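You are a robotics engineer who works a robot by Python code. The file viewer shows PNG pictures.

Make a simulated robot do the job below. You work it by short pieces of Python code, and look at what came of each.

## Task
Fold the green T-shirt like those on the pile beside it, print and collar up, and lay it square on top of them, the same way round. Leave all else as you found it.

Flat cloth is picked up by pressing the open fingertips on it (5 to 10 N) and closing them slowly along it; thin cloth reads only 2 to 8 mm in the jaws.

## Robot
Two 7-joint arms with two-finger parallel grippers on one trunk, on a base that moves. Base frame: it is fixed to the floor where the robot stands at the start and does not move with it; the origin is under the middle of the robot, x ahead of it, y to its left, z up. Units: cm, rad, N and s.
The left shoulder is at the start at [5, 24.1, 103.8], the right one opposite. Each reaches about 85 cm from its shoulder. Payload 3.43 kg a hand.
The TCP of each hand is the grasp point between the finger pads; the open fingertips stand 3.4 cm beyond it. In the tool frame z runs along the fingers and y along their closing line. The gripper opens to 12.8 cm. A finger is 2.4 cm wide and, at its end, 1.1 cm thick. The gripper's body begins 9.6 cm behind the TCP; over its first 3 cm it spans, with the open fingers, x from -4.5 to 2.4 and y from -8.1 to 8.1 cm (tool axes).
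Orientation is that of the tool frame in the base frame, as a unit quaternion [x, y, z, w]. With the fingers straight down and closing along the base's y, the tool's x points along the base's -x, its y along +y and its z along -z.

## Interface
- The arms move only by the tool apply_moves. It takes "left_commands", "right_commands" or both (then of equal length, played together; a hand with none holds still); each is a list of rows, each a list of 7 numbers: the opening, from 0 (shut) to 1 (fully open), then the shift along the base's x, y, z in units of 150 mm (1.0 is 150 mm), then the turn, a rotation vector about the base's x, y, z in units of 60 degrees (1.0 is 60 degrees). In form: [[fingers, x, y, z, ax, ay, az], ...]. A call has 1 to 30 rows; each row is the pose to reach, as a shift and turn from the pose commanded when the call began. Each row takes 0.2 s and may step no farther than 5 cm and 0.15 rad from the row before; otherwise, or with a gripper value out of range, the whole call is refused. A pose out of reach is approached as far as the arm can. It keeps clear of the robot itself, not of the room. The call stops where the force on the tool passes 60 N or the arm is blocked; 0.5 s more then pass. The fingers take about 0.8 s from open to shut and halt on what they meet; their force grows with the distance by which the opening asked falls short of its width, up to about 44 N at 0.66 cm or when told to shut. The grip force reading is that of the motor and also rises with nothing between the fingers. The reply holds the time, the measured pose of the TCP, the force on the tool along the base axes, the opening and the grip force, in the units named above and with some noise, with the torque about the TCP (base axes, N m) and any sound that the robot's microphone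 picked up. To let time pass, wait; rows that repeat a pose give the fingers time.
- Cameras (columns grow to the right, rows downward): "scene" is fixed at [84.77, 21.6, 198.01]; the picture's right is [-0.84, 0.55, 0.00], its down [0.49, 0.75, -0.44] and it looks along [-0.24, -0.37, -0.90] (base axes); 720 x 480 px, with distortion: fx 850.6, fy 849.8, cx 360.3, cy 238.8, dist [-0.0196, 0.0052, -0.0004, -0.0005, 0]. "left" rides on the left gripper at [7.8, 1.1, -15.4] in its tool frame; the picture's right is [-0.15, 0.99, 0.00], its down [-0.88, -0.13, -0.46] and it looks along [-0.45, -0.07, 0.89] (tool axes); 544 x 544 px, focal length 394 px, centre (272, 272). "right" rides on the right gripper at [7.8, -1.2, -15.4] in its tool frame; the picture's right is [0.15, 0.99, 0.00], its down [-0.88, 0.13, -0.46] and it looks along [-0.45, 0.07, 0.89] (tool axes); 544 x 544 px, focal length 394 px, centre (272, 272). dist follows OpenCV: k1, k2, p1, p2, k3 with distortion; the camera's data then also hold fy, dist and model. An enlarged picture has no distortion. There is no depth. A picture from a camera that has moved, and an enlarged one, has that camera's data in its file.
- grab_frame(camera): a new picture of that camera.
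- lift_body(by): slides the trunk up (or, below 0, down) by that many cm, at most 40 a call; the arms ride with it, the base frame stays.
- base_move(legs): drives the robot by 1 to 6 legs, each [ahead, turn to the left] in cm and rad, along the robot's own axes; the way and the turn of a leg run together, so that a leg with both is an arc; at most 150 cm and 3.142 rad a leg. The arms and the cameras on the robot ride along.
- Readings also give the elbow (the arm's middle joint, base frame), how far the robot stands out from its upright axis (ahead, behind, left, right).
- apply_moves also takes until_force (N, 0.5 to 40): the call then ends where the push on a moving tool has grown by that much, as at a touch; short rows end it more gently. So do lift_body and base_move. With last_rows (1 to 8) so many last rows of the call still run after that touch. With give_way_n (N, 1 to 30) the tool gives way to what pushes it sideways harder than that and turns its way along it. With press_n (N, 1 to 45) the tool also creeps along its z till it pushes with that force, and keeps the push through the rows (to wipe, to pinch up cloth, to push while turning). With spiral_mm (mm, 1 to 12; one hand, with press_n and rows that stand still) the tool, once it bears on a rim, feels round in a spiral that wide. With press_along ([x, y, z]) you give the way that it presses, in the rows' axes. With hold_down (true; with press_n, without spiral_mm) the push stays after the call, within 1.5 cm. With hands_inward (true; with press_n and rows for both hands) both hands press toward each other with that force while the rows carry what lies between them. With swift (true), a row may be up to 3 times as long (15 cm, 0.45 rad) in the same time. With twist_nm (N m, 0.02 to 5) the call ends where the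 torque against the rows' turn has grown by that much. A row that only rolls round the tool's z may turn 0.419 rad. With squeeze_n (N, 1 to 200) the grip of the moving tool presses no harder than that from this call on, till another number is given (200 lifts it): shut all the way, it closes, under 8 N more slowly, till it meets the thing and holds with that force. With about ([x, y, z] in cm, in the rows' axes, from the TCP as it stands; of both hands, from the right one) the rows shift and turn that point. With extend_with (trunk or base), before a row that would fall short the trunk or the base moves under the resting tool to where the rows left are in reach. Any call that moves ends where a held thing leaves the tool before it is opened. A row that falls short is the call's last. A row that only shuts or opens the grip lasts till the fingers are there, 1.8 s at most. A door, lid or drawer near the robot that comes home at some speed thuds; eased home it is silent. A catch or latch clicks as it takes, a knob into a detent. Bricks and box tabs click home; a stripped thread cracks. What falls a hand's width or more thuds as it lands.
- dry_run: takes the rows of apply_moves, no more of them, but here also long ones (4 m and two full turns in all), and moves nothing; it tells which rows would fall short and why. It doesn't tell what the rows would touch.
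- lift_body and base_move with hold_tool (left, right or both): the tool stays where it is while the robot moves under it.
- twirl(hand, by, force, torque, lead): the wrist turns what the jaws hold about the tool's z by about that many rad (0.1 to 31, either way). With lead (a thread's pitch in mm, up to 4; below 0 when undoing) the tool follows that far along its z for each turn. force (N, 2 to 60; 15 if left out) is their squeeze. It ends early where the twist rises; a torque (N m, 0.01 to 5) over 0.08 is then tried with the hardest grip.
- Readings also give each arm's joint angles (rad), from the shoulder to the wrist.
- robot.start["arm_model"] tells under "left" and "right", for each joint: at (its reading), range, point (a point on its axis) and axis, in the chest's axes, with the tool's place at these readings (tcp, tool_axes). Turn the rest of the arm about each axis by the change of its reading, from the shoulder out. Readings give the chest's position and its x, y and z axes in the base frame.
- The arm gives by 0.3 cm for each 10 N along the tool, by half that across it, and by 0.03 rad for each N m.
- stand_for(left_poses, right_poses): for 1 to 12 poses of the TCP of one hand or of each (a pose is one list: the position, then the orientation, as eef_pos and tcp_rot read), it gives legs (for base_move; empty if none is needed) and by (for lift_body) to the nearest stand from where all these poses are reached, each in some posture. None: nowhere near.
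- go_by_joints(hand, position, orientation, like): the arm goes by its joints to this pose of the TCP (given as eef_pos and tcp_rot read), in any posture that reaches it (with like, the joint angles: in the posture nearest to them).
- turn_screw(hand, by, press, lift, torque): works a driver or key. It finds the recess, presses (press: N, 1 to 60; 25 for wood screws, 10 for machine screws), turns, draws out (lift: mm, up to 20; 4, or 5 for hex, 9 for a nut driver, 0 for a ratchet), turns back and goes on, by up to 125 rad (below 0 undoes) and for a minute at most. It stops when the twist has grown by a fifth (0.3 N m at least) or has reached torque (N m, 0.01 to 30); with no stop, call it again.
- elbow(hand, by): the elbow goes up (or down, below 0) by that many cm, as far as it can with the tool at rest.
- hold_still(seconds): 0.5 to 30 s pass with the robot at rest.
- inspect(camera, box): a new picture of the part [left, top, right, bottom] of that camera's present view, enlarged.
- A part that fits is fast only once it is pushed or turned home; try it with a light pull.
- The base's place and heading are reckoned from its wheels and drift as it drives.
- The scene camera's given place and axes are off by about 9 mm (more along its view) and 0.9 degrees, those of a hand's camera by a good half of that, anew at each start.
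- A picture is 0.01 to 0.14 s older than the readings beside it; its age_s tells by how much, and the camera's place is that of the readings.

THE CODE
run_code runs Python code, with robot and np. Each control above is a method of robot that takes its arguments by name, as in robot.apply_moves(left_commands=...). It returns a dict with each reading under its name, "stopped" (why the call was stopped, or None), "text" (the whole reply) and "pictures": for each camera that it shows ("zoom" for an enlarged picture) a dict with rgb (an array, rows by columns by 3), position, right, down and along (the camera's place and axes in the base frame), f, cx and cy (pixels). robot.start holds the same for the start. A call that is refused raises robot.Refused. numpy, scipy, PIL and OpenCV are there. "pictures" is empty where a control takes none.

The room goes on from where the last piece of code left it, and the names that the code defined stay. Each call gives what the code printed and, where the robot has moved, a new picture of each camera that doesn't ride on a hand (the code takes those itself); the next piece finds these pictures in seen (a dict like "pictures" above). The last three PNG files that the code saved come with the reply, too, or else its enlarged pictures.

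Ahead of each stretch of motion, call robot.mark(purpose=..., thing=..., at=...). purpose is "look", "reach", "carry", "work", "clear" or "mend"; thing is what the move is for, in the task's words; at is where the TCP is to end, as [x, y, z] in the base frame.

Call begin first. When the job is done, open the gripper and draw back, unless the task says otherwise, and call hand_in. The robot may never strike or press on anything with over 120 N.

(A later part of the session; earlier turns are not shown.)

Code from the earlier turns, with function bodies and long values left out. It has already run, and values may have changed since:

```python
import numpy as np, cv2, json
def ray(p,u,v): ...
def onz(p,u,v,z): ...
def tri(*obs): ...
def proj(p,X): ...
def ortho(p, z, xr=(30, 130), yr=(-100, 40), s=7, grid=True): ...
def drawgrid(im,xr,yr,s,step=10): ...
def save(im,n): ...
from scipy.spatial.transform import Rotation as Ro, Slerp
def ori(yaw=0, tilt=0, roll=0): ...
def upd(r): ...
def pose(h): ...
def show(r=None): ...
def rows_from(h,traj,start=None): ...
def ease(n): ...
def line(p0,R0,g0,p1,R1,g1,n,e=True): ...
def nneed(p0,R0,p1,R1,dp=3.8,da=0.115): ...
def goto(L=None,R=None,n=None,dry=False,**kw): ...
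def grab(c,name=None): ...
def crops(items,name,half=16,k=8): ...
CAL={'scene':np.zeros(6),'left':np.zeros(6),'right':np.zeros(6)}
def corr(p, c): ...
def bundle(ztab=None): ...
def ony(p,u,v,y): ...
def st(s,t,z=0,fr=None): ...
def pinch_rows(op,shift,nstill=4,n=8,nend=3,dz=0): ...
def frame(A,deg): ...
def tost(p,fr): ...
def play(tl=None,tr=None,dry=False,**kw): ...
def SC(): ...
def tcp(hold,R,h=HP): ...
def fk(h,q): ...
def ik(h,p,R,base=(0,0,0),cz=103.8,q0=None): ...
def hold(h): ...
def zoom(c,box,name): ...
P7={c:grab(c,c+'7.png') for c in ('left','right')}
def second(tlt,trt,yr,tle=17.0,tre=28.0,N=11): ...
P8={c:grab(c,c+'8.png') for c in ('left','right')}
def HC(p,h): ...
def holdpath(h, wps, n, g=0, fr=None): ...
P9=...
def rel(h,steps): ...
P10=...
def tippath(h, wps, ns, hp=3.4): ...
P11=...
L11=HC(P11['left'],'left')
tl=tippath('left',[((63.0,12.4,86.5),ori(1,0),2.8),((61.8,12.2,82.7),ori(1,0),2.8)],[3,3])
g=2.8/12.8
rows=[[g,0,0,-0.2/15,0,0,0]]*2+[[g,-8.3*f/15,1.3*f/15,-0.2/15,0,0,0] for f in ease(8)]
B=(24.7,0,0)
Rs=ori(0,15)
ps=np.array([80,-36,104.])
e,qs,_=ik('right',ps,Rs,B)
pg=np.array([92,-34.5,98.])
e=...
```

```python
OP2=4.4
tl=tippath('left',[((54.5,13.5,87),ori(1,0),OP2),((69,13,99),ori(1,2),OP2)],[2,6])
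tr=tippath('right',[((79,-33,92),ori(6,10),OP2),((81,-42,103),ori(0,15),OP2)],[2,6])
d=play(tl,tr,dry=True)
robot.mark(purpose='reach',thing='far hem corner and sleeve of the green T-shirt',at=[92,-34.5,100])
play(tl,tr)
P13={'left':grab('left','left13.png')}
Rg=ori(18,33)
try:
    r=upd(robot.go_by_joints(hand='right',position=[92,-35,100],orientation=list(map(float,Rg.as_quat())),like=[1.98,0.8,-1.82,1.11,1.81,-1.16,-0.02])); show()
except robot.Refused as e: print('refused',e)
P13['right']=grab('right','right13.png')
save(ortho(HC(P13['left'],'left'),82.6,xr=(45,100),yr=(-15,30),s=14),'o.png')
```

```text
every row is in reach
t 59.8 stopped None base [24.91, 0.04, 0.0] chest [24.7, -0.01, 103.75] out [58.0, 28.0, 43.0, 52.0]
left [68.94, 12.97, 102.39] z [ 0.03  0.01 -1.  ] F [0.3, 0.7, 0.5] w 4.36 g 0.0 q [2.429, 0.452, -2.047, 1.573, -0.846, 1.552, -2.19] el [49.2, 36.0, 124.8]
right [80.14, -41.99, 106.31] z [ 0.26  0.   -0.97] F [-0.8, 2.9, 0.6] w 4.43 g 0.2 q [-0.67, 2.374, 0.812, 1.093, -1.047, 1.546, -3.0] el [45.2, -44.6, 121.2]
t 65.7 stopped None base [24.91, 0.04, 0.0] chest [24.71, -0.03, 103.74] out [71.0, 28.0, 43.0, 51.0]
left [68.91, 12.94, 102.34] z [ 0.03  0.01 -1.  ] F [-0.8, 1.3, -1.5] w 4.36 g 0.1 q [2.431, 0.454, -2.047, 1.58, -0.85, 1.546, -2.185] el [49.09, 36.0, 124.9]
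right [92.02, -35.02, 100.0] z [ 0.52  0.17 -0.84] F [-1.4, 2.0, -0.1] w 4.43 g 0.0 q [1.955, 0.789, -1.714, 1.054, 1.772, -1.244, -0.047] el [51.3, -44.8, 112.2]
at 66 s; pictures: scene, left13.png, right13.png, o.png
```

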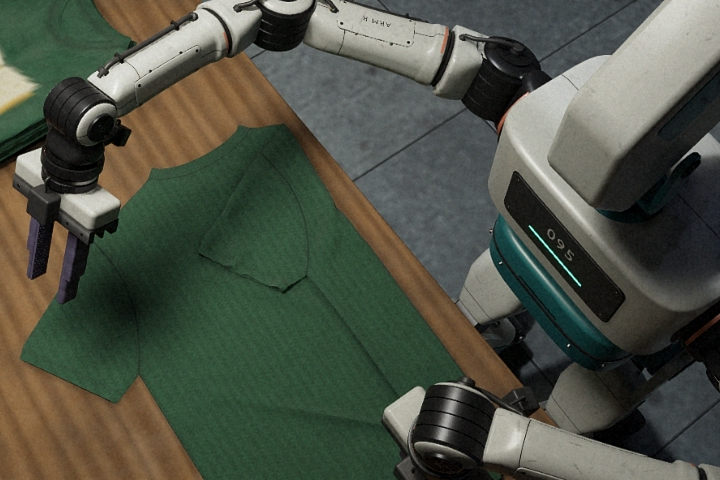

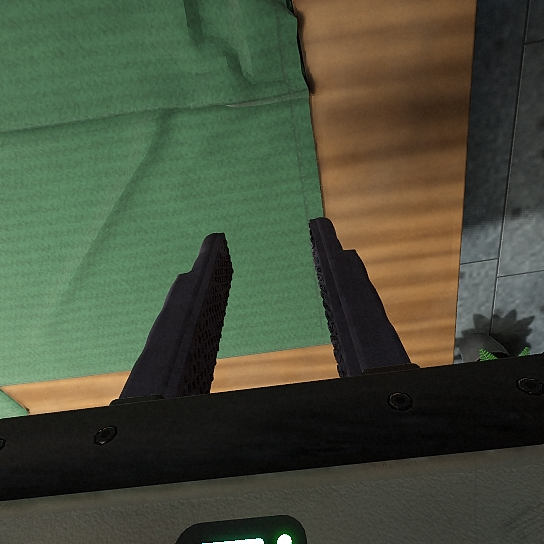

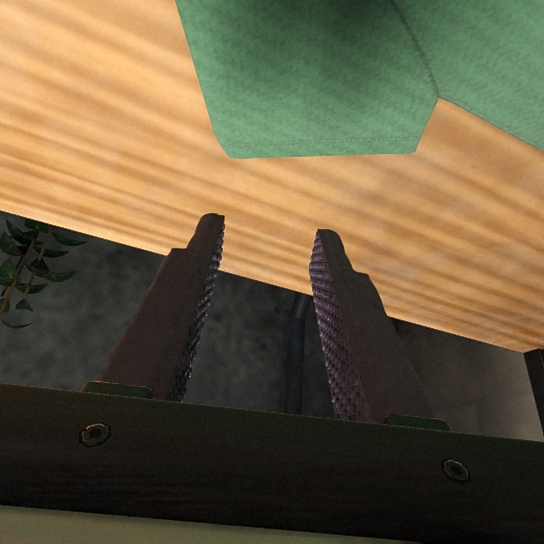

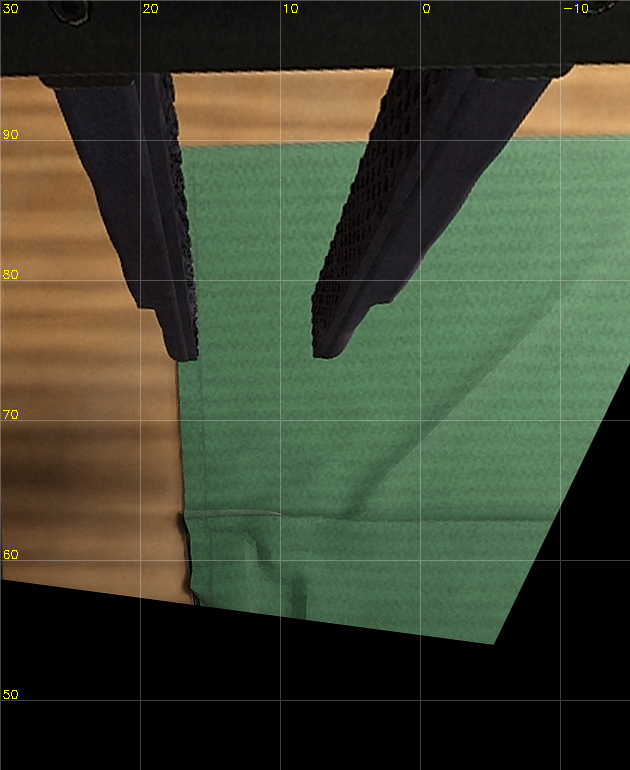

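```python
R13=HC(P13['right'],'right')
J=onz(R13,231,158,82.4);I=onz(R13,416,152,82.4);H=onz(R13,439,97,82.4);print(J,I,H)
u=(I-J)/np.linalg.norm(I-J); nrm=np.array([-u[1],u[0],0]); print(u,nrm)
cr=J+4.0*u+1.9*nrm; print(cr)
Rr=ori(24,33); Rl=ori(2,0)
print(ik('right',tcp((cr[0],cr[1],82.6),Rr,3.4),Rr,B),ik('left',(88.1,14.0,85.7),Rl,B))
tl=tippath('left',[((86.5,13.9,87.5),Rl,OP2),((88.0,14.0,82.9),Rl,OP2)],[5,3])
tr=tippath('right',[((cr[0]-1.5,cr[1]-0.6,87.5),Rr,OP2),((cr[0]-0.2,cr[1]-0.1,83.3),Rr,OP2)],[5,3])
d=play(tl,tr,dry=True)
if 'every row' in d['text']:
    robot.mark(purpose='reach',thing='far hem corner and sleeve of the green T-shirt',at=list(map(float,tr[-1][0])))
    play(tl,tr)
    P14={c:grab(c,c+'14.png') for c in ('left','right')}
```

```text
[103.9789588  -34.90185599  82.4       ] [ 95.677564   -21.26554202  82.4       ] [ 90.92576218 -23.46034746  82.4       ]
[-0.51999401  0.85416991  0.        ] [-0.85416991 -0.51999401  0.        ]
[100.27605993 -32.47316499  82.4       ]
(0.0, array([ 1.63,  0.57, -1.66,  0.67,  1.85, -1.03, -0.38]), array([ 57., -39., 105.])) (0.0, array([ 1.82,  0.07, -2.15,  0.59, -0.97,  1.49, -2.69]), array([ 60.,  25., 111.]))
every row is in reach
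Traceback (most recent call last):
  File "code33", line 13, in <module>
    play(tl,tr)
    ~~~~^^^^^^^
  File "code12", line 18, in play
    r=upd(robot.apply_moves(**a,**kw)); show(r); return r
          ~~~~~~~~~~~~~~~~~^^^^^^^^^^
Refused: row 1 steps farther than a row can; nothing moved
at 66 s; pictures: scene
```

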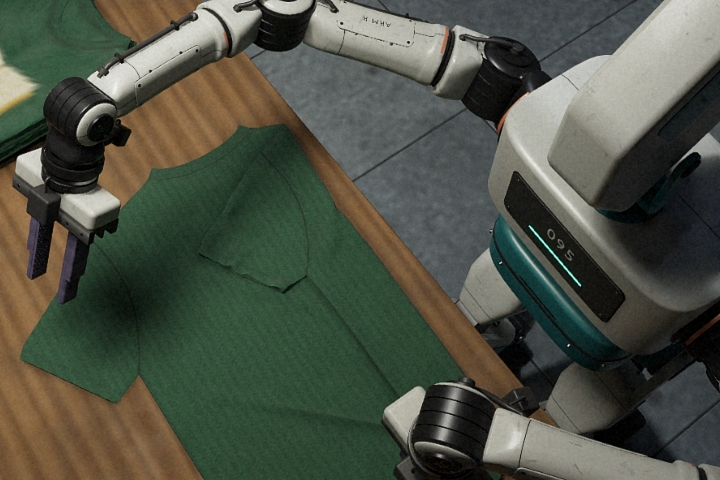

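```python
tl=tippath('left',[((86.5,13.9,87.5),Rl,OP2),((88.0,14.0,82.9),Rl,OP2)],[7,3])
tr=tippath('right',[((cr[0]-1.5,cr[1]-0.6,87.5),Rr,OP2),((cr[0]-0.2,cr[1]-0.1,83.3),Rr,OP2)],[7,3])
play(tl,tr)
P14={c:grab(c,c+'14.png') for c in ('left','right')}
```

```text
t 68.2 stopped None base [24.91, 0.04, 0.0] chest [24.69, -0.02, 103.76] out [78.0, 28.0, 32.0, 46.0]
left [87.94, 14.04, 86.27] z [-0. -0. -1.] F [0.1, 1.0, 0.2] w 4.36 g 0.1 q [1.829, 0.087, -2.114, 0.606, -0.997, 1.506, -2.674] el [60.0, 25.0, 110.7]
right [98.38, -33.24, 86.2] z [ 0.5   0.22 -0.84] F [-5.0, 1.0, 0.6] w 4.43 g 0.1 q [1.644, 0.586, -1.67, 0.7, 1.845, -1.03, -0.363] el [56.5, -39.7, 105.5]
at 68 s; pictures: scene, left14.png, right14.png
```

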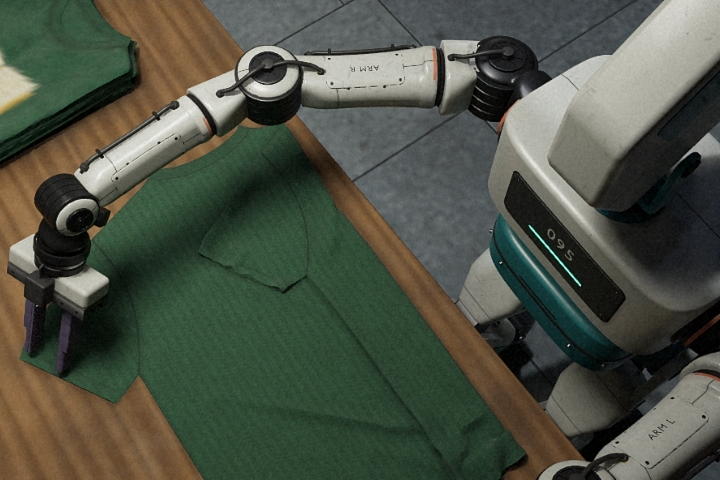

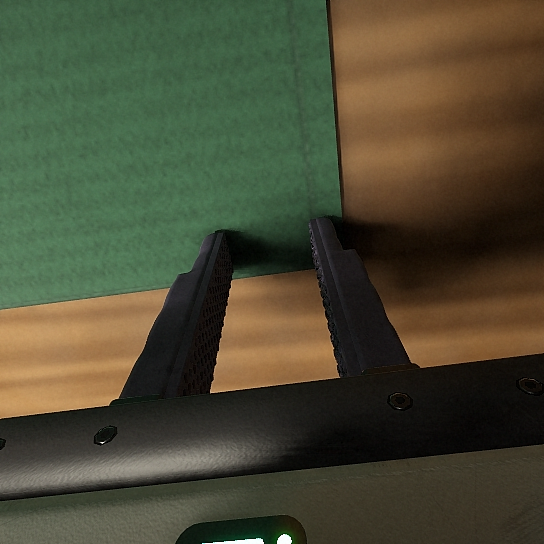

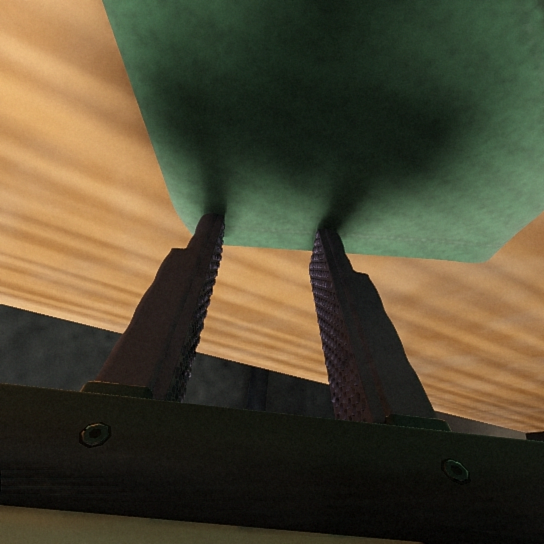

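```python
def pinch_rows2(op,shift,pre=(0,0,0),nstill=5,n=7,nend=3):
    g=op/12.8; sh=np.array([shift[0],shift[1],0],float)/15; pre=np.array(pre,float)/15
    rows=[[g,*map(float,pre),0,0,0]]*nstill
    for i in range(1,n+1):
        f=i/n; rows=rows+[[g*(1-f),*map(float,pre+sh*f),0,0,0]]
    return rows+[rows[-1]]*nend
r=upd(robot.apply_moves(left_commands=pinch_rows2(OP2,(0.03,-1.2),(0.35,0,-0.55)),right_commands=pinch_rows2(OP2,np.array([-0.41,0.91])*0.5,(0,0,-0.6)),press_n=8)); show()
P15={c:grab(c,c+'15.png') for c in ('left','right')}
```

```text
t 71.4 stopped None base [24.91, 0.04, -0.002] chest [24.57, -0.01, 103.76] out [77.0, 28.0, 31.0, 46.0]
left [88.33, 13.01, 85.66] z [ 0.01 -0.   -1.  ] F [-0.5, 3.3, 7.4] w 0.59 g 5.2 q [1.798, 0.042, -2.107, 0.532, -1.004, 1.511, -2.69] el [60.2, 23.6, 109.7]
right [98.33, -32.75, 85.64] z [ 0.51  0.22 -0.83] F [-3.0, 1.8, 6.6] w 0.34 g 43.9 q [1.628, 0.59, -1.663, 0.721, 1.831, -1.011, -0.349] el [56.5, -39.8, 105.1]
at 71 s; pictures: scene, left15.png, right15.png
```

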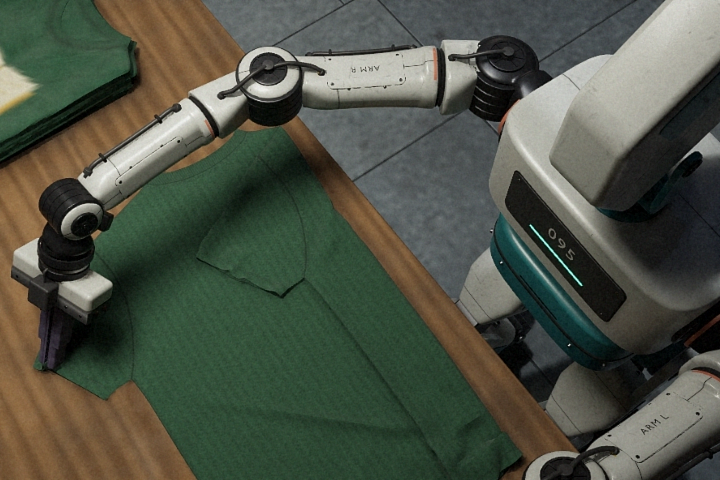

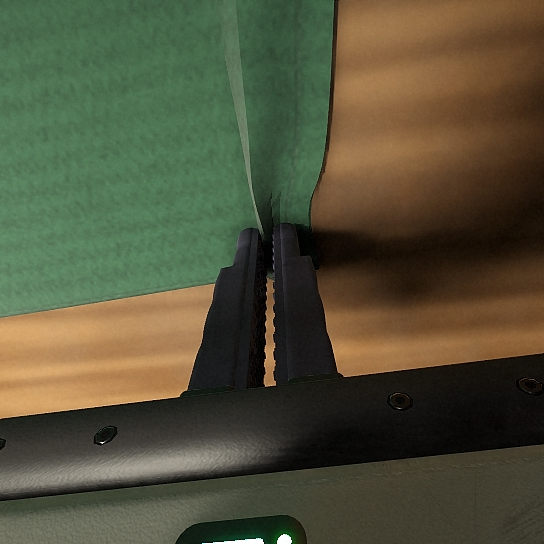

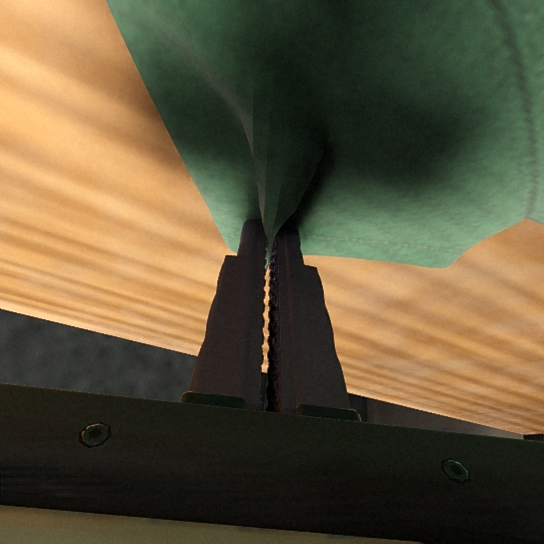

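```python
hl=hold('left');hr=hold('right'); print(hl,hr)
def arc(p0,p1,hgt,R0,R1,N,g=0):
    slp=Slerp([0,1],Ro.concatenate([R0,R1])); out=[]
    for f in ease(N):
        th=f*np.pi; w=(1-np.cos(th))/2
        p=np.array(p0)+(np.array(p1)-np.array(p0))*w; p[2]+=hgt*np.sin(th)
        R=slp(min(f,1)); out.append((tcp(p,R),R,g))
    return out
for tr_ in (50,45,40,35):
    tl=arc(hl,(74.3,12.8,85.0),5.5,pose('left')[1],ori(1,52),20)
    tr=arc(hr,(68.0,-34.3,85.3),12.0,pose('right')[1],ori(-12,tr_),20)
    print(tr_);d=play(tl,tr,dry=True)
    if 'every row' in d['text']: break
print(max(np.linalg.norm(tr[i+1][0]-tr[i][0]) for i in range(19)))
```

```text
[88.34579169 12.99990018 83.06006757] [ 99.64805868 -32.1766834   83.47342912]
50
right hand would fall short: row 17, 18, 19, 20 (row 17: joint 4 at its end (1 is at the shoulder); short by 1.6 cm and 0.035 rad; the last pose is in reach with the trunk moved by 10.0 cm; with extend_with the robot looks for a place from which the rows are in reach)
45
right hand would fall short: row 18, 19, 20 (row 18: joint 4 at its end (1 is at the shoulder); short by 0.9 cm and 0.017 rad; the last pose is in reach with the trunk moved by -10.0 cm; with extend_with the robot looks for a place from which the rows are in reach)
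40
every row is in reach
3.1310521174759263
at 71 s; pictures: scene
```

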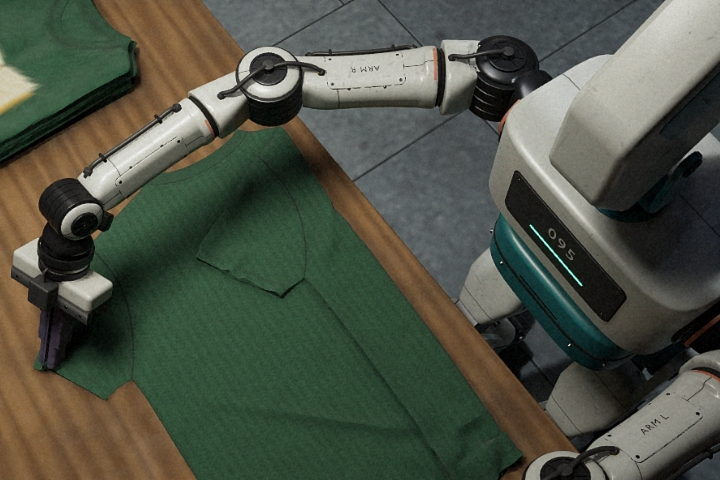

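```python
tr=arc(hr,(68.0,-34.3,85.3),12.0,pose('right')[1],ori(-12,37),20)
robot.mark(purpose='work',thing='green T-shirt: fold the far side in',at=list(map(float,tr[-1][0])))
play(tl,tr)
P16={c:grab(c,c+'16.png') for c in ('left','right')}
save(ortho(SC(),83,xr=(35,110),yr=(-70,30),s=9),'o.png')
```

```text
t 75.8 stopped None base [24.91, 0.04, 0.0] chest [24.68, -0.03, 103.69] out [51.0, 28.0, 44.0, 61.0]
left [72.32, 12.54, 86.28] z [ 0.79  0.02 -0.62] F [-0.7, 0.2, 3.4] w 0.38 g 43.6 q [2.155, 0.466, -2.26, 2.358, -2.393, 1.278, -1.005] el [54.1, 36.6, 118.3]
right [66.53, -33.93, 86.88] z [ 0.58 -0.12 -0.81] F [-1.2, 1.2, 2.2] w 0.32 g 43.9 q [1.965, 1.475, -1.88, 2.454, 1.066, -1.361, 1.239] el [34.4, -54.8, 105.0]
at 76 s; pictures: scene, left16.png, right16.png, o.png
```

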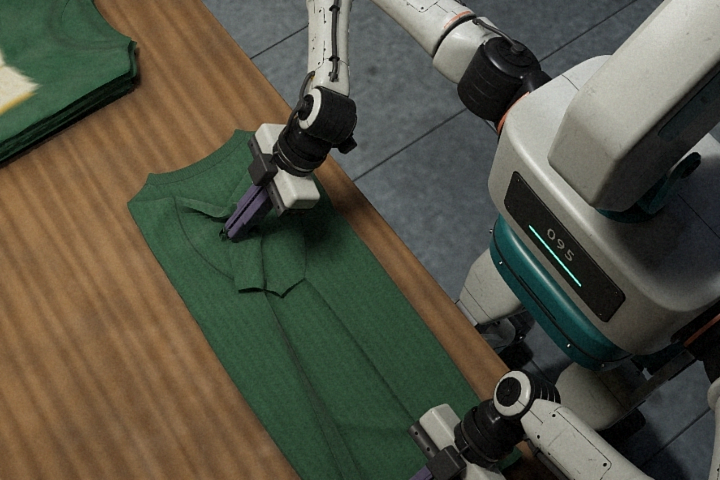

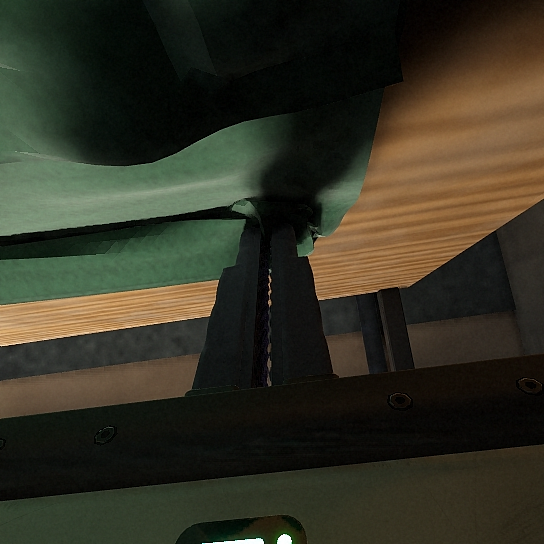

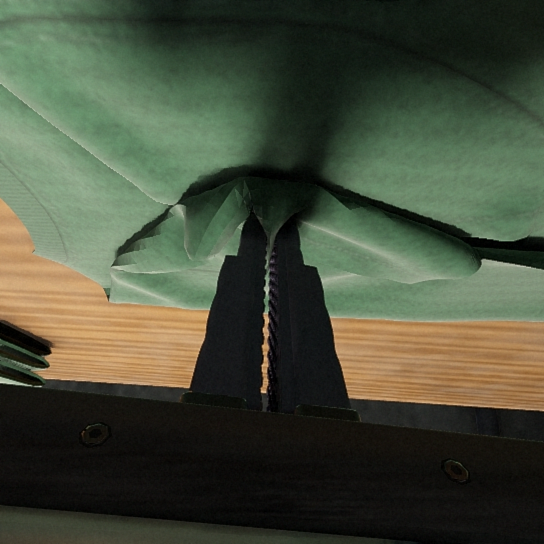

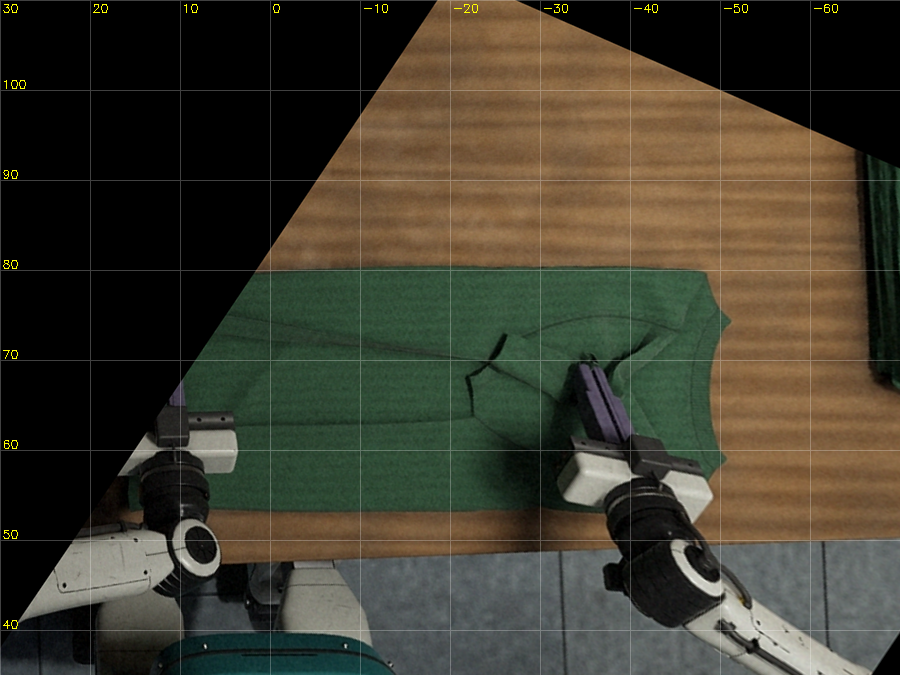

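```python
tl=rel('left',[((0,0.3,-0.4),1.6,None),((0,0.8,-0.6),3.2,None),((-0.2,1.1,-0.5),4.6,None),((-1.2,1.1,0.4),4.6,None),((-2.4,1.1,2),4.6,ori(1,47)),((-3,1.1,4.5),4.6,ori(1,40)),((-2.5,1.0,7),4.6,ori(1,32)),((-1.5,0.8,9),4.6,ori(1,24)),((-0.5,0.6,10.5),4.6,ori(1,16)),((0.5,0.5,11.5),4.6,ori(1,8))])
tr=rel('right',[((0,0,-0.4),1.6,None),((0,0,-0.6),3.2,None),((0,0,-0.5),4.6,None),((-0.6,0.1,0.6),4.6,ori(-12,35)),((-1.0,0.2,2.5),4.6,ori(-12,31)),((-0.6,0.3,5),4.6,ori(-12,26)),((0.6,0.4,7),4.6,ori(-12,20)),((2.5,0.5,8.5),4.6,ori(-12,14)),((4.5,0.5,9.2),4.6,ori(-12,8)),((6,0.5,9.5),4.6,ori(-12,3))])
d=play(tl,tr,dry=True)
if 'every row' in d['text']:
    robot.mark(purpose='clear',thing='far side of the green T-shirt',at=list(map(float,tr[-1][0])))
    play(tl,tr)
    P17={c:grab(c,c+'17.png') for c in ('left','right')}
    save(ortho(SC(),83,xr=(35,110),yr=(-70,30),s=9),'o.png')
```

```text
every row is in reach
t 78.4 stopped None base [24.9, 0.04, 0.0] chest [24.68, -0.02, 103.71] out [52.0, 28.0, 44.0, 55.0]
left [72.78, 13.07, 97.62] z [ 0.13 -0.   -0.99] F [-0.7, 1.3, 0.9] w 4.55 g 0.1 q [2.293, 0.487, -2.005, 1.621, -1.058, 1.433, -2.138] el [51.5, 37.0, 121.7]
right [72.52, -33.41, 96.36] z [ 0.05 -0.01 -1.  ] F [-1.3, 0.5, 0.8] w 4.57 g 0.1 q [2.089, 0.969, -1.777, 1.592, 1.826, -1.754, 0.822] el [46.5, -48.6, 112.9]
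at 78 s; pictures: scene, left17.png, right17.png, o.png
```

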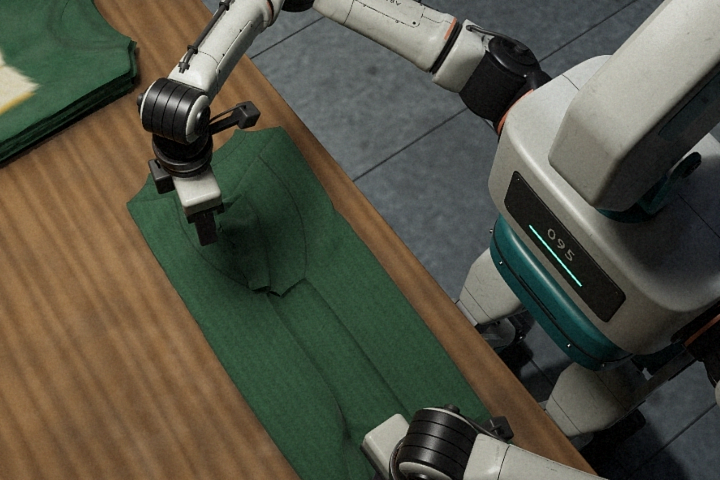

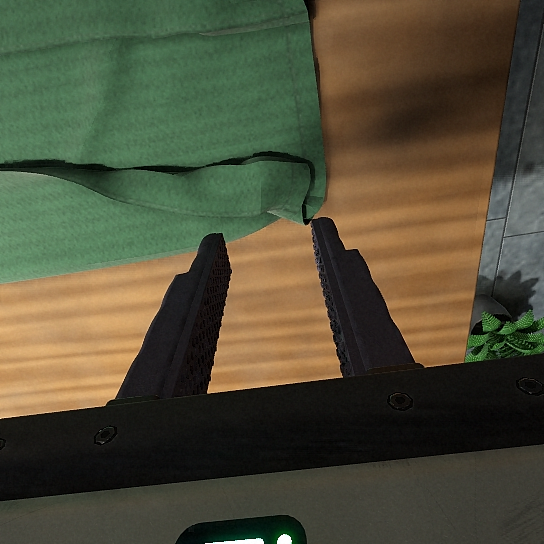

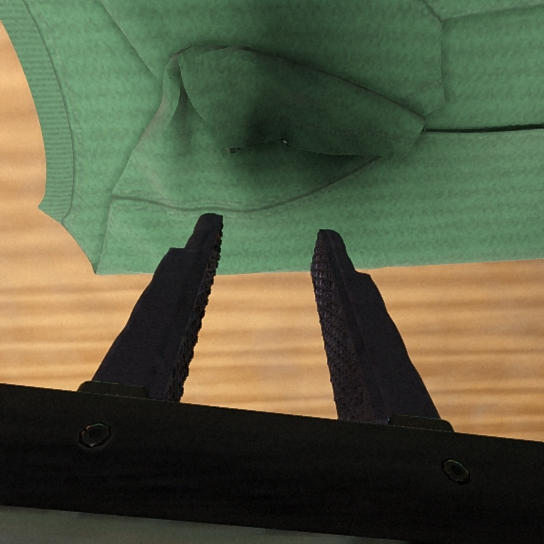

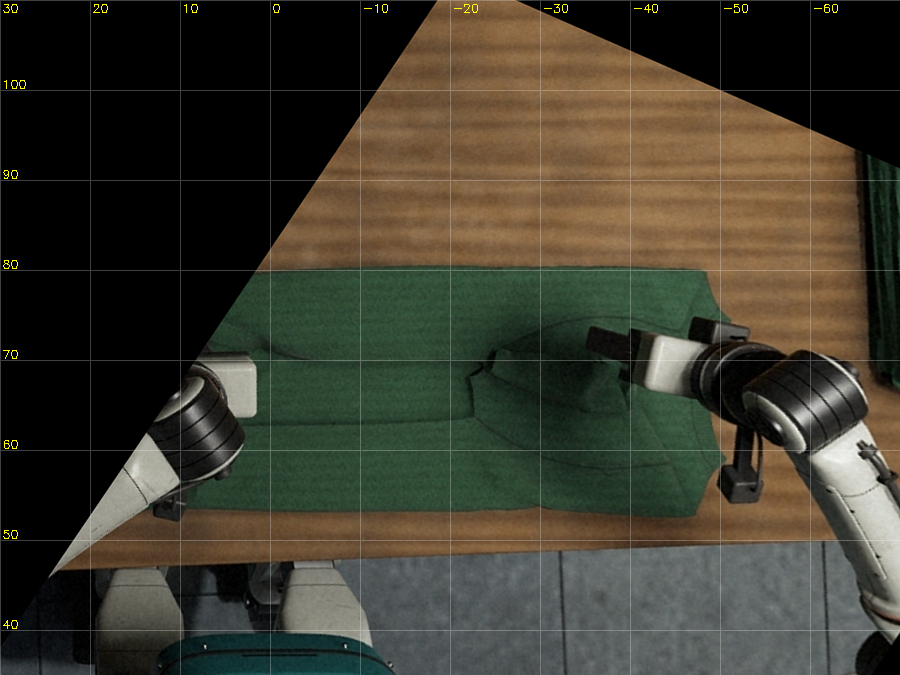

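```python
z1=zoom('left',[130,90,350,310],'z1.png'); z2=zoom('scene',[170,150,330,310],'z2.png'); z4=zoom('right',[140,0,450,310],'z4.png')
L17=HC(P17['left'],'left')
for uv in [(327,190),(308,222),(308,162),(250,158),(262,210),(0,165),(0,283),(160,255),(305,0)]: print(uv,np.round(onz(L17,*uv,83),1))
```

```text
(327, 190) [75.5 17.3 83. ]
(308, 222) [78.1 15.6 83. ]
(308, 162) [73. 16. 83.]
(250, 158) [72.1 11.7 83. ]
(262, 210) [76.4 12.  83. ]
(0, 165) [70. -7. 83.]
(0, 283) [ 80.3 -12.6  83. ]
(160, 255) [79.4  2.6 83. ]
(305, 0) [62.9 16.7 83. ]
at 78 s; pictures: z1.png, z2.png, z4.png
```

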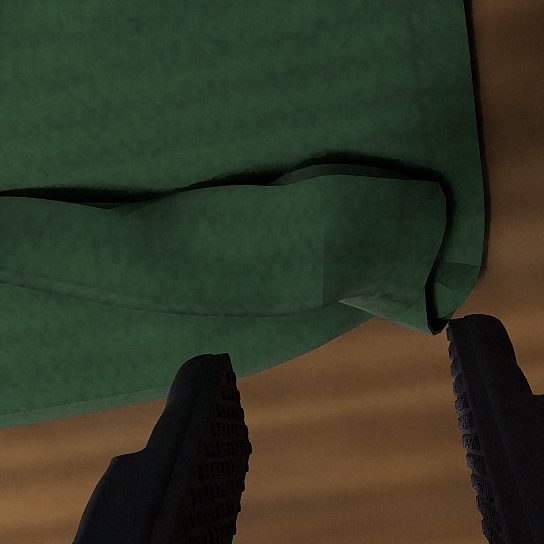

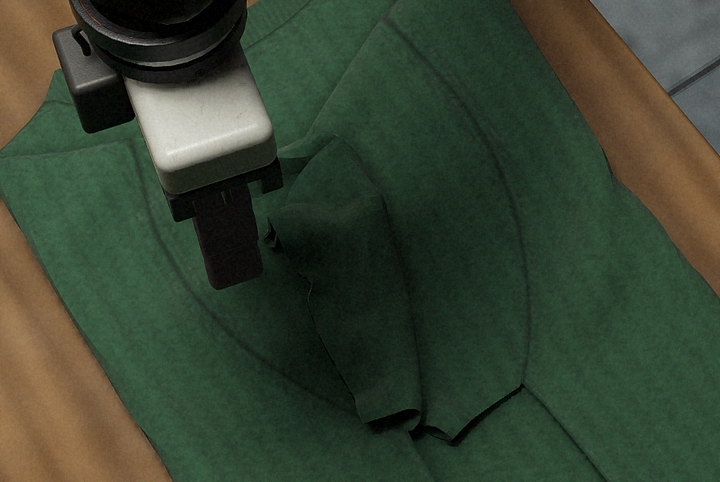

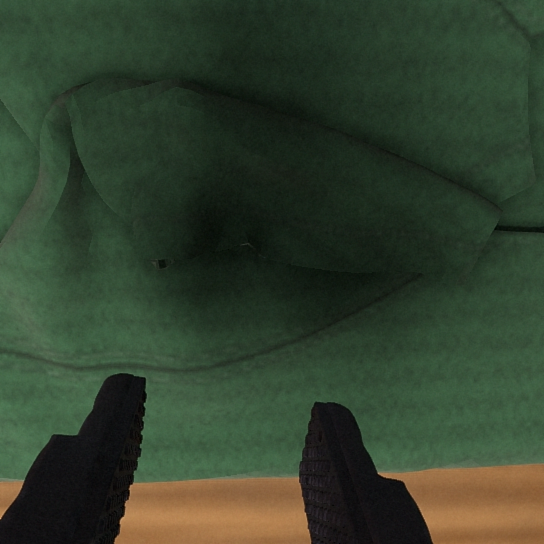

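```python
Z2=corr(z2,CAL['scene']);Z4=HC(z4,'right');R17=HC(P17['right'],'right');S17=SC()
for nm,p,q in [('e1',(162,263),(272,236)),('e2',(247,244),(309,285)),('corner',(465,285),(362,420)),('crest end',(499,212),(420,412)),('near C',(535,180),(455,440)),('near B',(530,42),(522,385)),('crest tip',(75,90),(335,137))]:
    Xp,e=tri((Z4,*p),(Z2,*q)); print(nm,np.round(Xp,1),np.round(e,2))
for nm,p,q in [('K',(38,207),(149,174)),('sh',(96,273),(127,205)),('E',(110,197),(176,197))]:
    Xp,e=tri((R17,*p),(S17,*q)); print(nm,np.round(Xp,1),np.round(e,2))
save(ortho(R17,83.2,xr=(55,85),yr=(-58,-15),s=20),'o.png')
```

```text
e1 [ 70.1 -35.9  84.2] [0.08 0.08]
e2 [ 69.8 -32.7  83.7] [0.03 0.03]
corner [ 71.5 -24.6  84.9] [0.02 0.02]
crest end [ 69.  -23.5  84.5] [0.06 0.06]
near C [ 68.2 -21.9  83.2] [0.07 0.07]
near B [ 63.8 -22.6  82.8] [0.01 0.01]
crest tip [ 64.5 -38.2  85.2] [0.3 0.3]
K [ 74.3 -52.2  81.3] [0.14 0.14]
sh [ 79.8 -48.5  82.6] [0.24 0.24]
E [ 73.  -45.1  83.4] [0.31 0.31]
at 78 s; pictures: o.png
```

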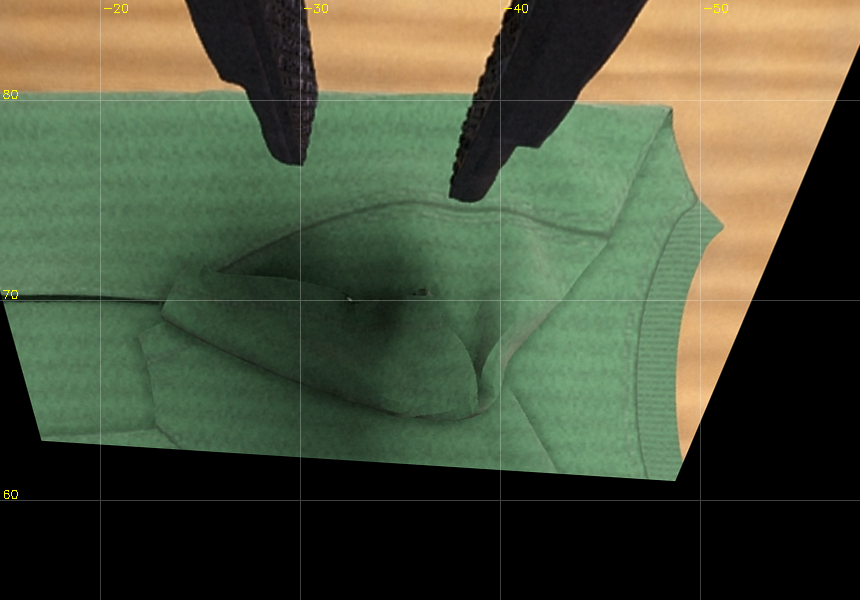

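```python
Rr=ori(-14,-5)
tr=tippath('right',[((74.2,-32.4,86.5),Rr,6.0),((73.4,-32.3,83.5),Rr,6.0),((69.5,-31.8,83.4),Rr,6.0),((59,-29.8,83.7),Rr,6.0),((56.5,-31,87.5),Rr,6.0),((56,-36,93),ori(-25,0),5.0)],[3,2,2,5,2,3])
d=play(None,tr,dry=True)
if 'every row' in d['text']:
    robot.mark(purpose='work',thing='green T-shirt: smooth the far cuff',at=list(map(float,tr[11][0])))
    play(None,tr)
    P18={'right':grab('right','right18.png')}
    save(ortho(SC(),83,xr=(35,110),yr=(-70,30),s=9),'o.png')
```

```text
every row is in reach
t 82.3 stopped None base [24.91, 0.04, 0.0] chest [24.71, -0.02, 103.67] out [51.0, 28.0, 44.0, 61.0]
left [72.81, 13.1, 97.61] z [ 0.13 -0.   -0.99] F [-1.1, 2.0, 0.4] w 4.55 g 0.0 q [2.295, 0.489, -2.005, 1.623, -1.059, 1.431, -2.135] el [51.4, 36.99, 121.7]
right [56.03, -36.1, 96.42] z [ 0.01  0.   -1.  ] F [-0.7, 2.2, -0.6] w 4.97 g 0.0 q [2.255, 1.407, -1.709, 2.129, 1.965, -1.955, 1.232] el [35.3, -54.4, 107.9]
at 82 s; pictures: scene, right18.png, o.png
```

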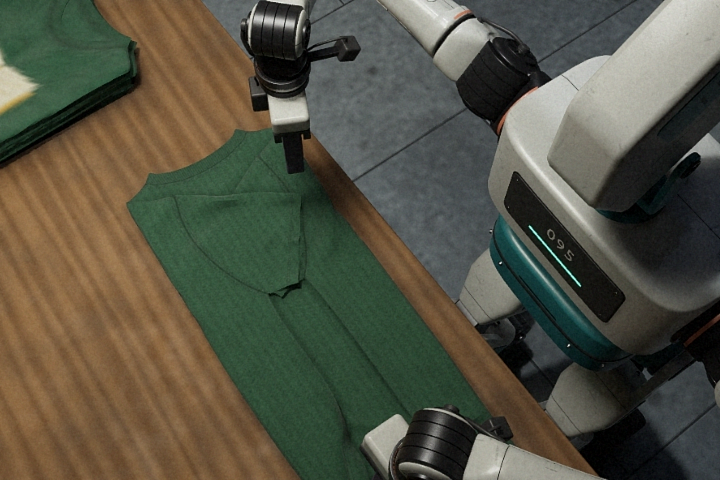

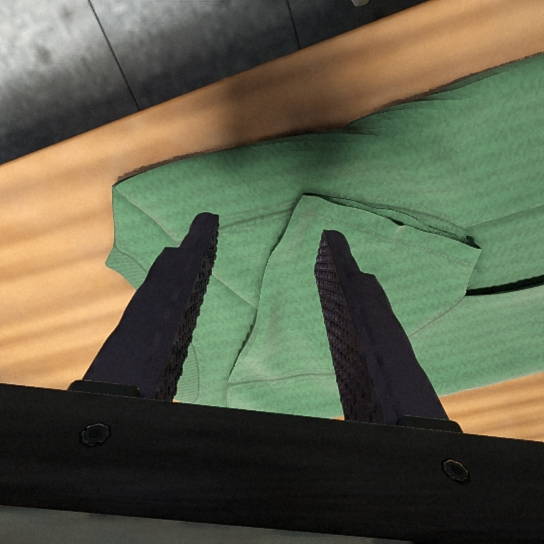

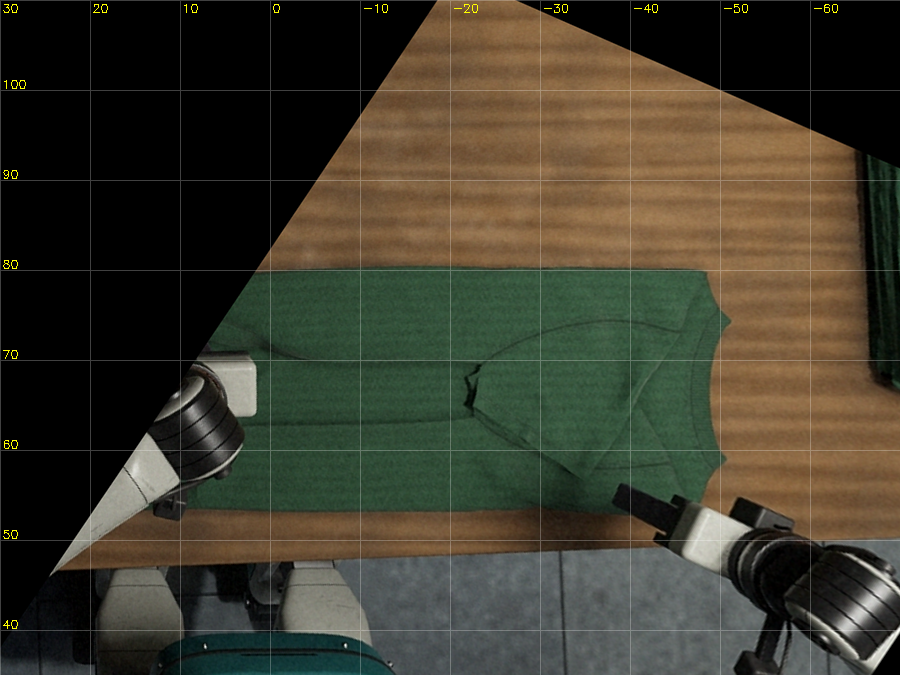

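```python
L7=HC(P7['left'],'left');L8=HC(P8['left'],'left');L10=HC(P10['left'],'left');L9=HC(P9['left'],'left')
for nm,p,q in [('screw front-left',(216,73),(229,80)),('screw corner',(288,28),(285,57))]:
    Xp,e=tri((L7,*p),(L8,*q)); print(nm,np.round(Xp-[24.7,0,0],1),np.round(e,2))
i7=cv2.resize(P7['left']['rgb'][:240,:400],None,fx=2,fy=2,interpolation=cv2.INTER_CUBIC); i8=cv2.resize(P8['left']['rgb'][:240,:400],None,fx=2,fy=2,interpolation=cv2.INTER_CUBIC)
def ring(im,p,rad,z,col,k=2):
    th=np.linspace(-np.pi/2,np.pi,60); Q=np.stack([24.7+rad*np.cos(th),rad*np.sin(th),np.full_like(th,z)],-1); u,v=proj(p,Q)
    for a_,b_ in zip(u,v):
        if abs(a_)<3000 and abs(b_)<3000: cv2.circle(im,(int(a_*k),int(b_*k)),2,col,-1)
for im,p in ((i7,L7),(i8,L8)):
    ring(im,p,21,82.3,(255,0,0)); ring(im,p,21,77,(255,255,0))
save(np.vstack([i7,i8]),'w.png')
zoom('scene',[420,150,720,480],'z.png')
```

```text
screw front-left [14.   7.5 83.5] [0.01 0.01]
screw corner [11.9 12.4 83.5] [0.09 0.09]
at 82 s; pictures: w.png, z.png
```

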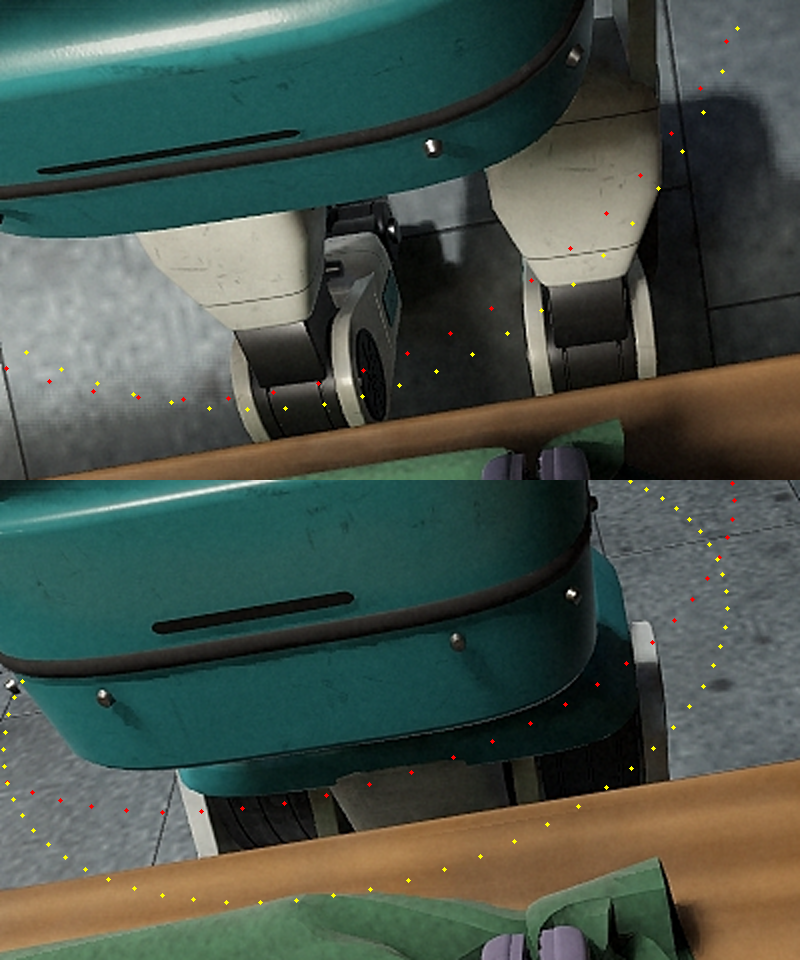

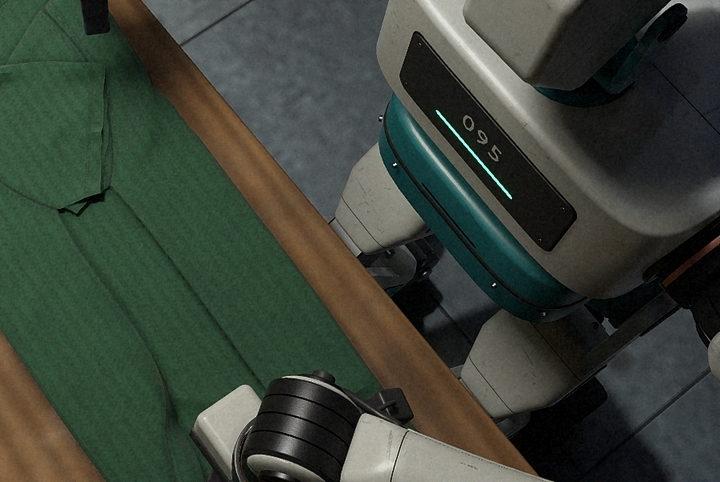

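```python
R18=HC(P18['right'],'right'); S18=SC()
print(onz(R18,113,184,82.8),onz(R18,105,264,82.4),onz(S18,127,205,82.8),onz(S18,149,174,82.4),onz(S18,236,129,82.4))
for hd in (-45,-52,-60):
    Bh=(24.7,0,hd)
    for tl_ in (0,8,16,24):
        Rl=ori(-90,tl_); print(hd,'L',tl_,ik('left',tcp((76,-47.2,82.5),Rl,3.4),Rl,Bh))
    for tr_ in (0,10,20,30):
        Rr=ori(90,tr_); print(hd,'R',tr_,ik('right',tcp((56,-46.4,82.5),Rr,3.4),Rr,Bh,q0=[1.9,0.5,-1.7,1.2,1.8,-1.5,-1.2]))
for hd in (0,-15,-30,-45):
    Bh=(24.7,0,hd)
    Rl=ori(-90,50); print('end',hd,'L',ik('left',tcp((75.5,12,86),Rl),Rl,Bh))
    for tr_ in (-10,-20,-30):
        Rr=ori(90,tr_); print('end',hd,'R',tr_,ik('right',tcp((57,12,86),Rr),Rr,Bh,q0=[1.9,0.0,-1.7,1.2,1.8,-1.5,0]))
```

```text
[ 52.58321004 -47.18157991  82.8       ] [ 58.44216474 -51.11811056  82.4       ] [ 79.83363051 -48.10714449  82.8       ] [ 74.40280266 -51.35823205  82.4       ] [ 58.81456771 -50.95625949  82.4       ]
-45 L 0 (10.25, array([ 1.69,  0.04, -1.65,  0.85, -1.57,  1.45, -2.96]), array([ 67.,  -9., 107.]))
-45 L 8 (8.22, array([ 1.69,  0.11, -1.65,  0.93, -1.57,  1.35, -2.96]), array([ 68.,  -7., 107.]))
-45 L 16 (6.38, array([ 1.69,  0.18, -1.67,  1.01, -1.57,  1.22, -2.96]), array([ 70.,  -6., 107.]))
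-45 L 24 (4.77, array([ 1.68,  0.26, -1.69,  1.11, -1.57,  1.08, -2.96]), array([ 71.,  -4., 107.]))
-45 R 0 (0.0, array([ 1.79,  0.34, -1.74,  1.24,  1.8 , -1.54, -1.48]), array([ 26., -47., 110.]))
-45 R 10 (0.0, array([ 1.73,  0.34, -1.68,  1.07,  1.9 , -1.6 , -1.62]), array([ 26., -47., 108.]))
-45 R 20 (0.0, array([ 1.66,  0.3 , -1.61,  0.87,  1.99, -1.69, -1.77]), array([ 27., -47., 106.]))
-45 R 30 (0.0, array([ 1.6 ,  0.22, -1.54,  0.57,  2.05, -1.82, -1.93]), array([ 30., -46., 105.]))
-52 L 0 (8.28, array([ 1.69,  0.2 , -1.63,  0.91, -1.57,  1.5 , -2.96]), array([ 69., -11., 107.]))
-52 L 8 (6.37, array([ 1.69,  0.27, -1.64,  1.  , -1.57,  1.39, -2.96]), array([ 70.,  -9., 107.]))
-52 L 16 (4.67, array([ 1.68,  0.35, -1.65,  1.1 , -1.57,  1.27, -2.96]), array([ 72.,  -7., 107.]))
-52 L 24 (3.22, array([ 1.68,  0.44, -1.67,  1.2 , -1.57,  1.12, -2.96]), array([ 74.,  -5., 107.]))
-52 R 0 (0.0, array([ 1.76,  0.13, -1.72,  1.03,  1.8 , -1.56, -1.59]), array([ 26., -44., 109.]))
-52 R 10 (0.0, array([ 1.7 ,  0.1 , -1.66,  0.83,  1.89, -1.64, -1.74]), array([ 27., -44., 108.]))
-52 R 20 (0.0, array([ 1.65,  0.01, -1.6 ,  0.51,  1.96, -1.76, -1.93]), array([ 29., -42., 106.]))
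-52 R 30 (1.22, array([ 1.61, -0.13, -1.6 ,  0.13,  2.04, -1.89, -2.14]), array([ 32., -39., 105.]))
-60 L 0 (6.19, array([ 1.68,  0.39, -1.61,  0.99, -1.57,  1.56, -2.96]), array([ 71., -13., 107.]))
-60 L 8 (4.45, array([ 1.68,  0.47, -1.61,  1.09, -1.57,  1.44, -2.96]), array([ 73., -11., 107.]))
-60 L 16 (2.95, array([ 1.68,  0.57, -1.63,  1.2 , -1.57,  1.31, -2.96]), array([ 75.,  -8., 107.]))
-60 L 24 (1.7, array([ 1.69,  0.67, -1.66,  1.32, -1.57,  1.15, -2.96]), array([ 76.,  -6., 107.]))
-60 R 0 (0.0, array([ 1.74, -0.14, -1.71,  0.74,  1.8 , -1.59, -1.75]), array([ 27., -39., 109.]))
-60 R 10 (0.0, array([ 1.68, -0.27, -1.65,  0.33,  1.87, -1.71, -2.  ]), array([ 30., -36., 107.]))
-60 R 20 (1.84, array([ 1.65, -0.31, -1.6 ,  0.13,  1.93, -1.79, -2.13]), array([ 31., -36., 106.]))
-60 R 30 (3.96, array([ 1.62, -0.26, -1.7 ,  0.13,  2.15, -1.83, -2.15]), array([ 30., -37., 105.]))
end 0 L (7.81, array([ 2.  ,  0.64, -2.53,  1.44, -2.82, -0.9 , -1.98]), array([ 54.,  42., 113.]))
end 0 R -10 (0.0, array([ 1.93, -0.29, -1.64,  1.38,  1.95, -1.65,  0.06]), array([ 57., -13., 114.]))
end 0 R -20 (1.75, array([ 1.83, -0.36, -1.57,  1.28,  1.85, -1.87,  0.07]), array([ 57., -11., 111.]))
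end 0 R -30 (5.18, array([ 1.8 , -0.36, -1.58,  1.29,  1.83, -1.97,  0.08]), array([ 57., -11., 110.]))
end -15 L (15.04, array([ 2.27,  1.23, -2.53,  2.31, -1.93,  0.36, -2.96]), array([ 53.,  47., 110.]))
end -15 R -10 (4.65, array([ 1.93, -0.36, -1.57,  1.41,  1.9 , -1.58, -0.07]), array([ 52., -19., 114.]))
end -15 R -20 (8.2, array([ 1.92, -0.36, -1.57,  1.43,  1.89, -1.68, -0.06]), array([ 52., -19., 114.]))
end -15 R -30 (11.71, array([ 1.9 , -0.36, -1.57,  1.45,  1.86, -1.78, -0.05]), array([ 52., -19., 113.]))
end -30 L (0.0, array([-0.02,  2.31, -0.71,  1.97, -2.82, -0.87, -2.12]), array([ 55.,  38., 124.]))
end -30 R -10 (10.44, array([ 2.05, -0.36, -1.57,  1.55,  1.98, -1.37, -0.22]), array([ 45., -25., 117.]))
end -30 R -20 (13.89, array([ 2.09, -0.36, -1.57,  1.57,  1.97, -1.45, -0.21]), array([ 45., -25., 118.]))
end -30 R -30 (17.34, array([ 2.12, -0.36, -1.57,  1.6 ,  1.96, -1.53, -0.2 ]), array([ 44., -24., 119.]))
end -45 L (17.33, array([ 2.93,  2.23, -1.87,  2.47, -1.2 ,  1.97, -2.96]), array([61., 34., 87.]))
end -45 R -10 (15.38, array([ 2.34, -0.36, -1.57,  1.68,  2.19, -1.11, -0.41]), array([ 35., -26., 123.]))
end -45 R -20 (18.42, array([ 2.54, -0.36, -1.57,  1.7 ,  2.3 , -1.12, -0.44]), array([ 32., -23., 127.]))
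end -45 R -30 (21.38, array([ 2.88, -0.36, -1.57,  1.73,  2.52, -1.09, -0.54]), array([ 26., -17., 131.]))
at 82 s; pictures: none, as the robot has not moved
```

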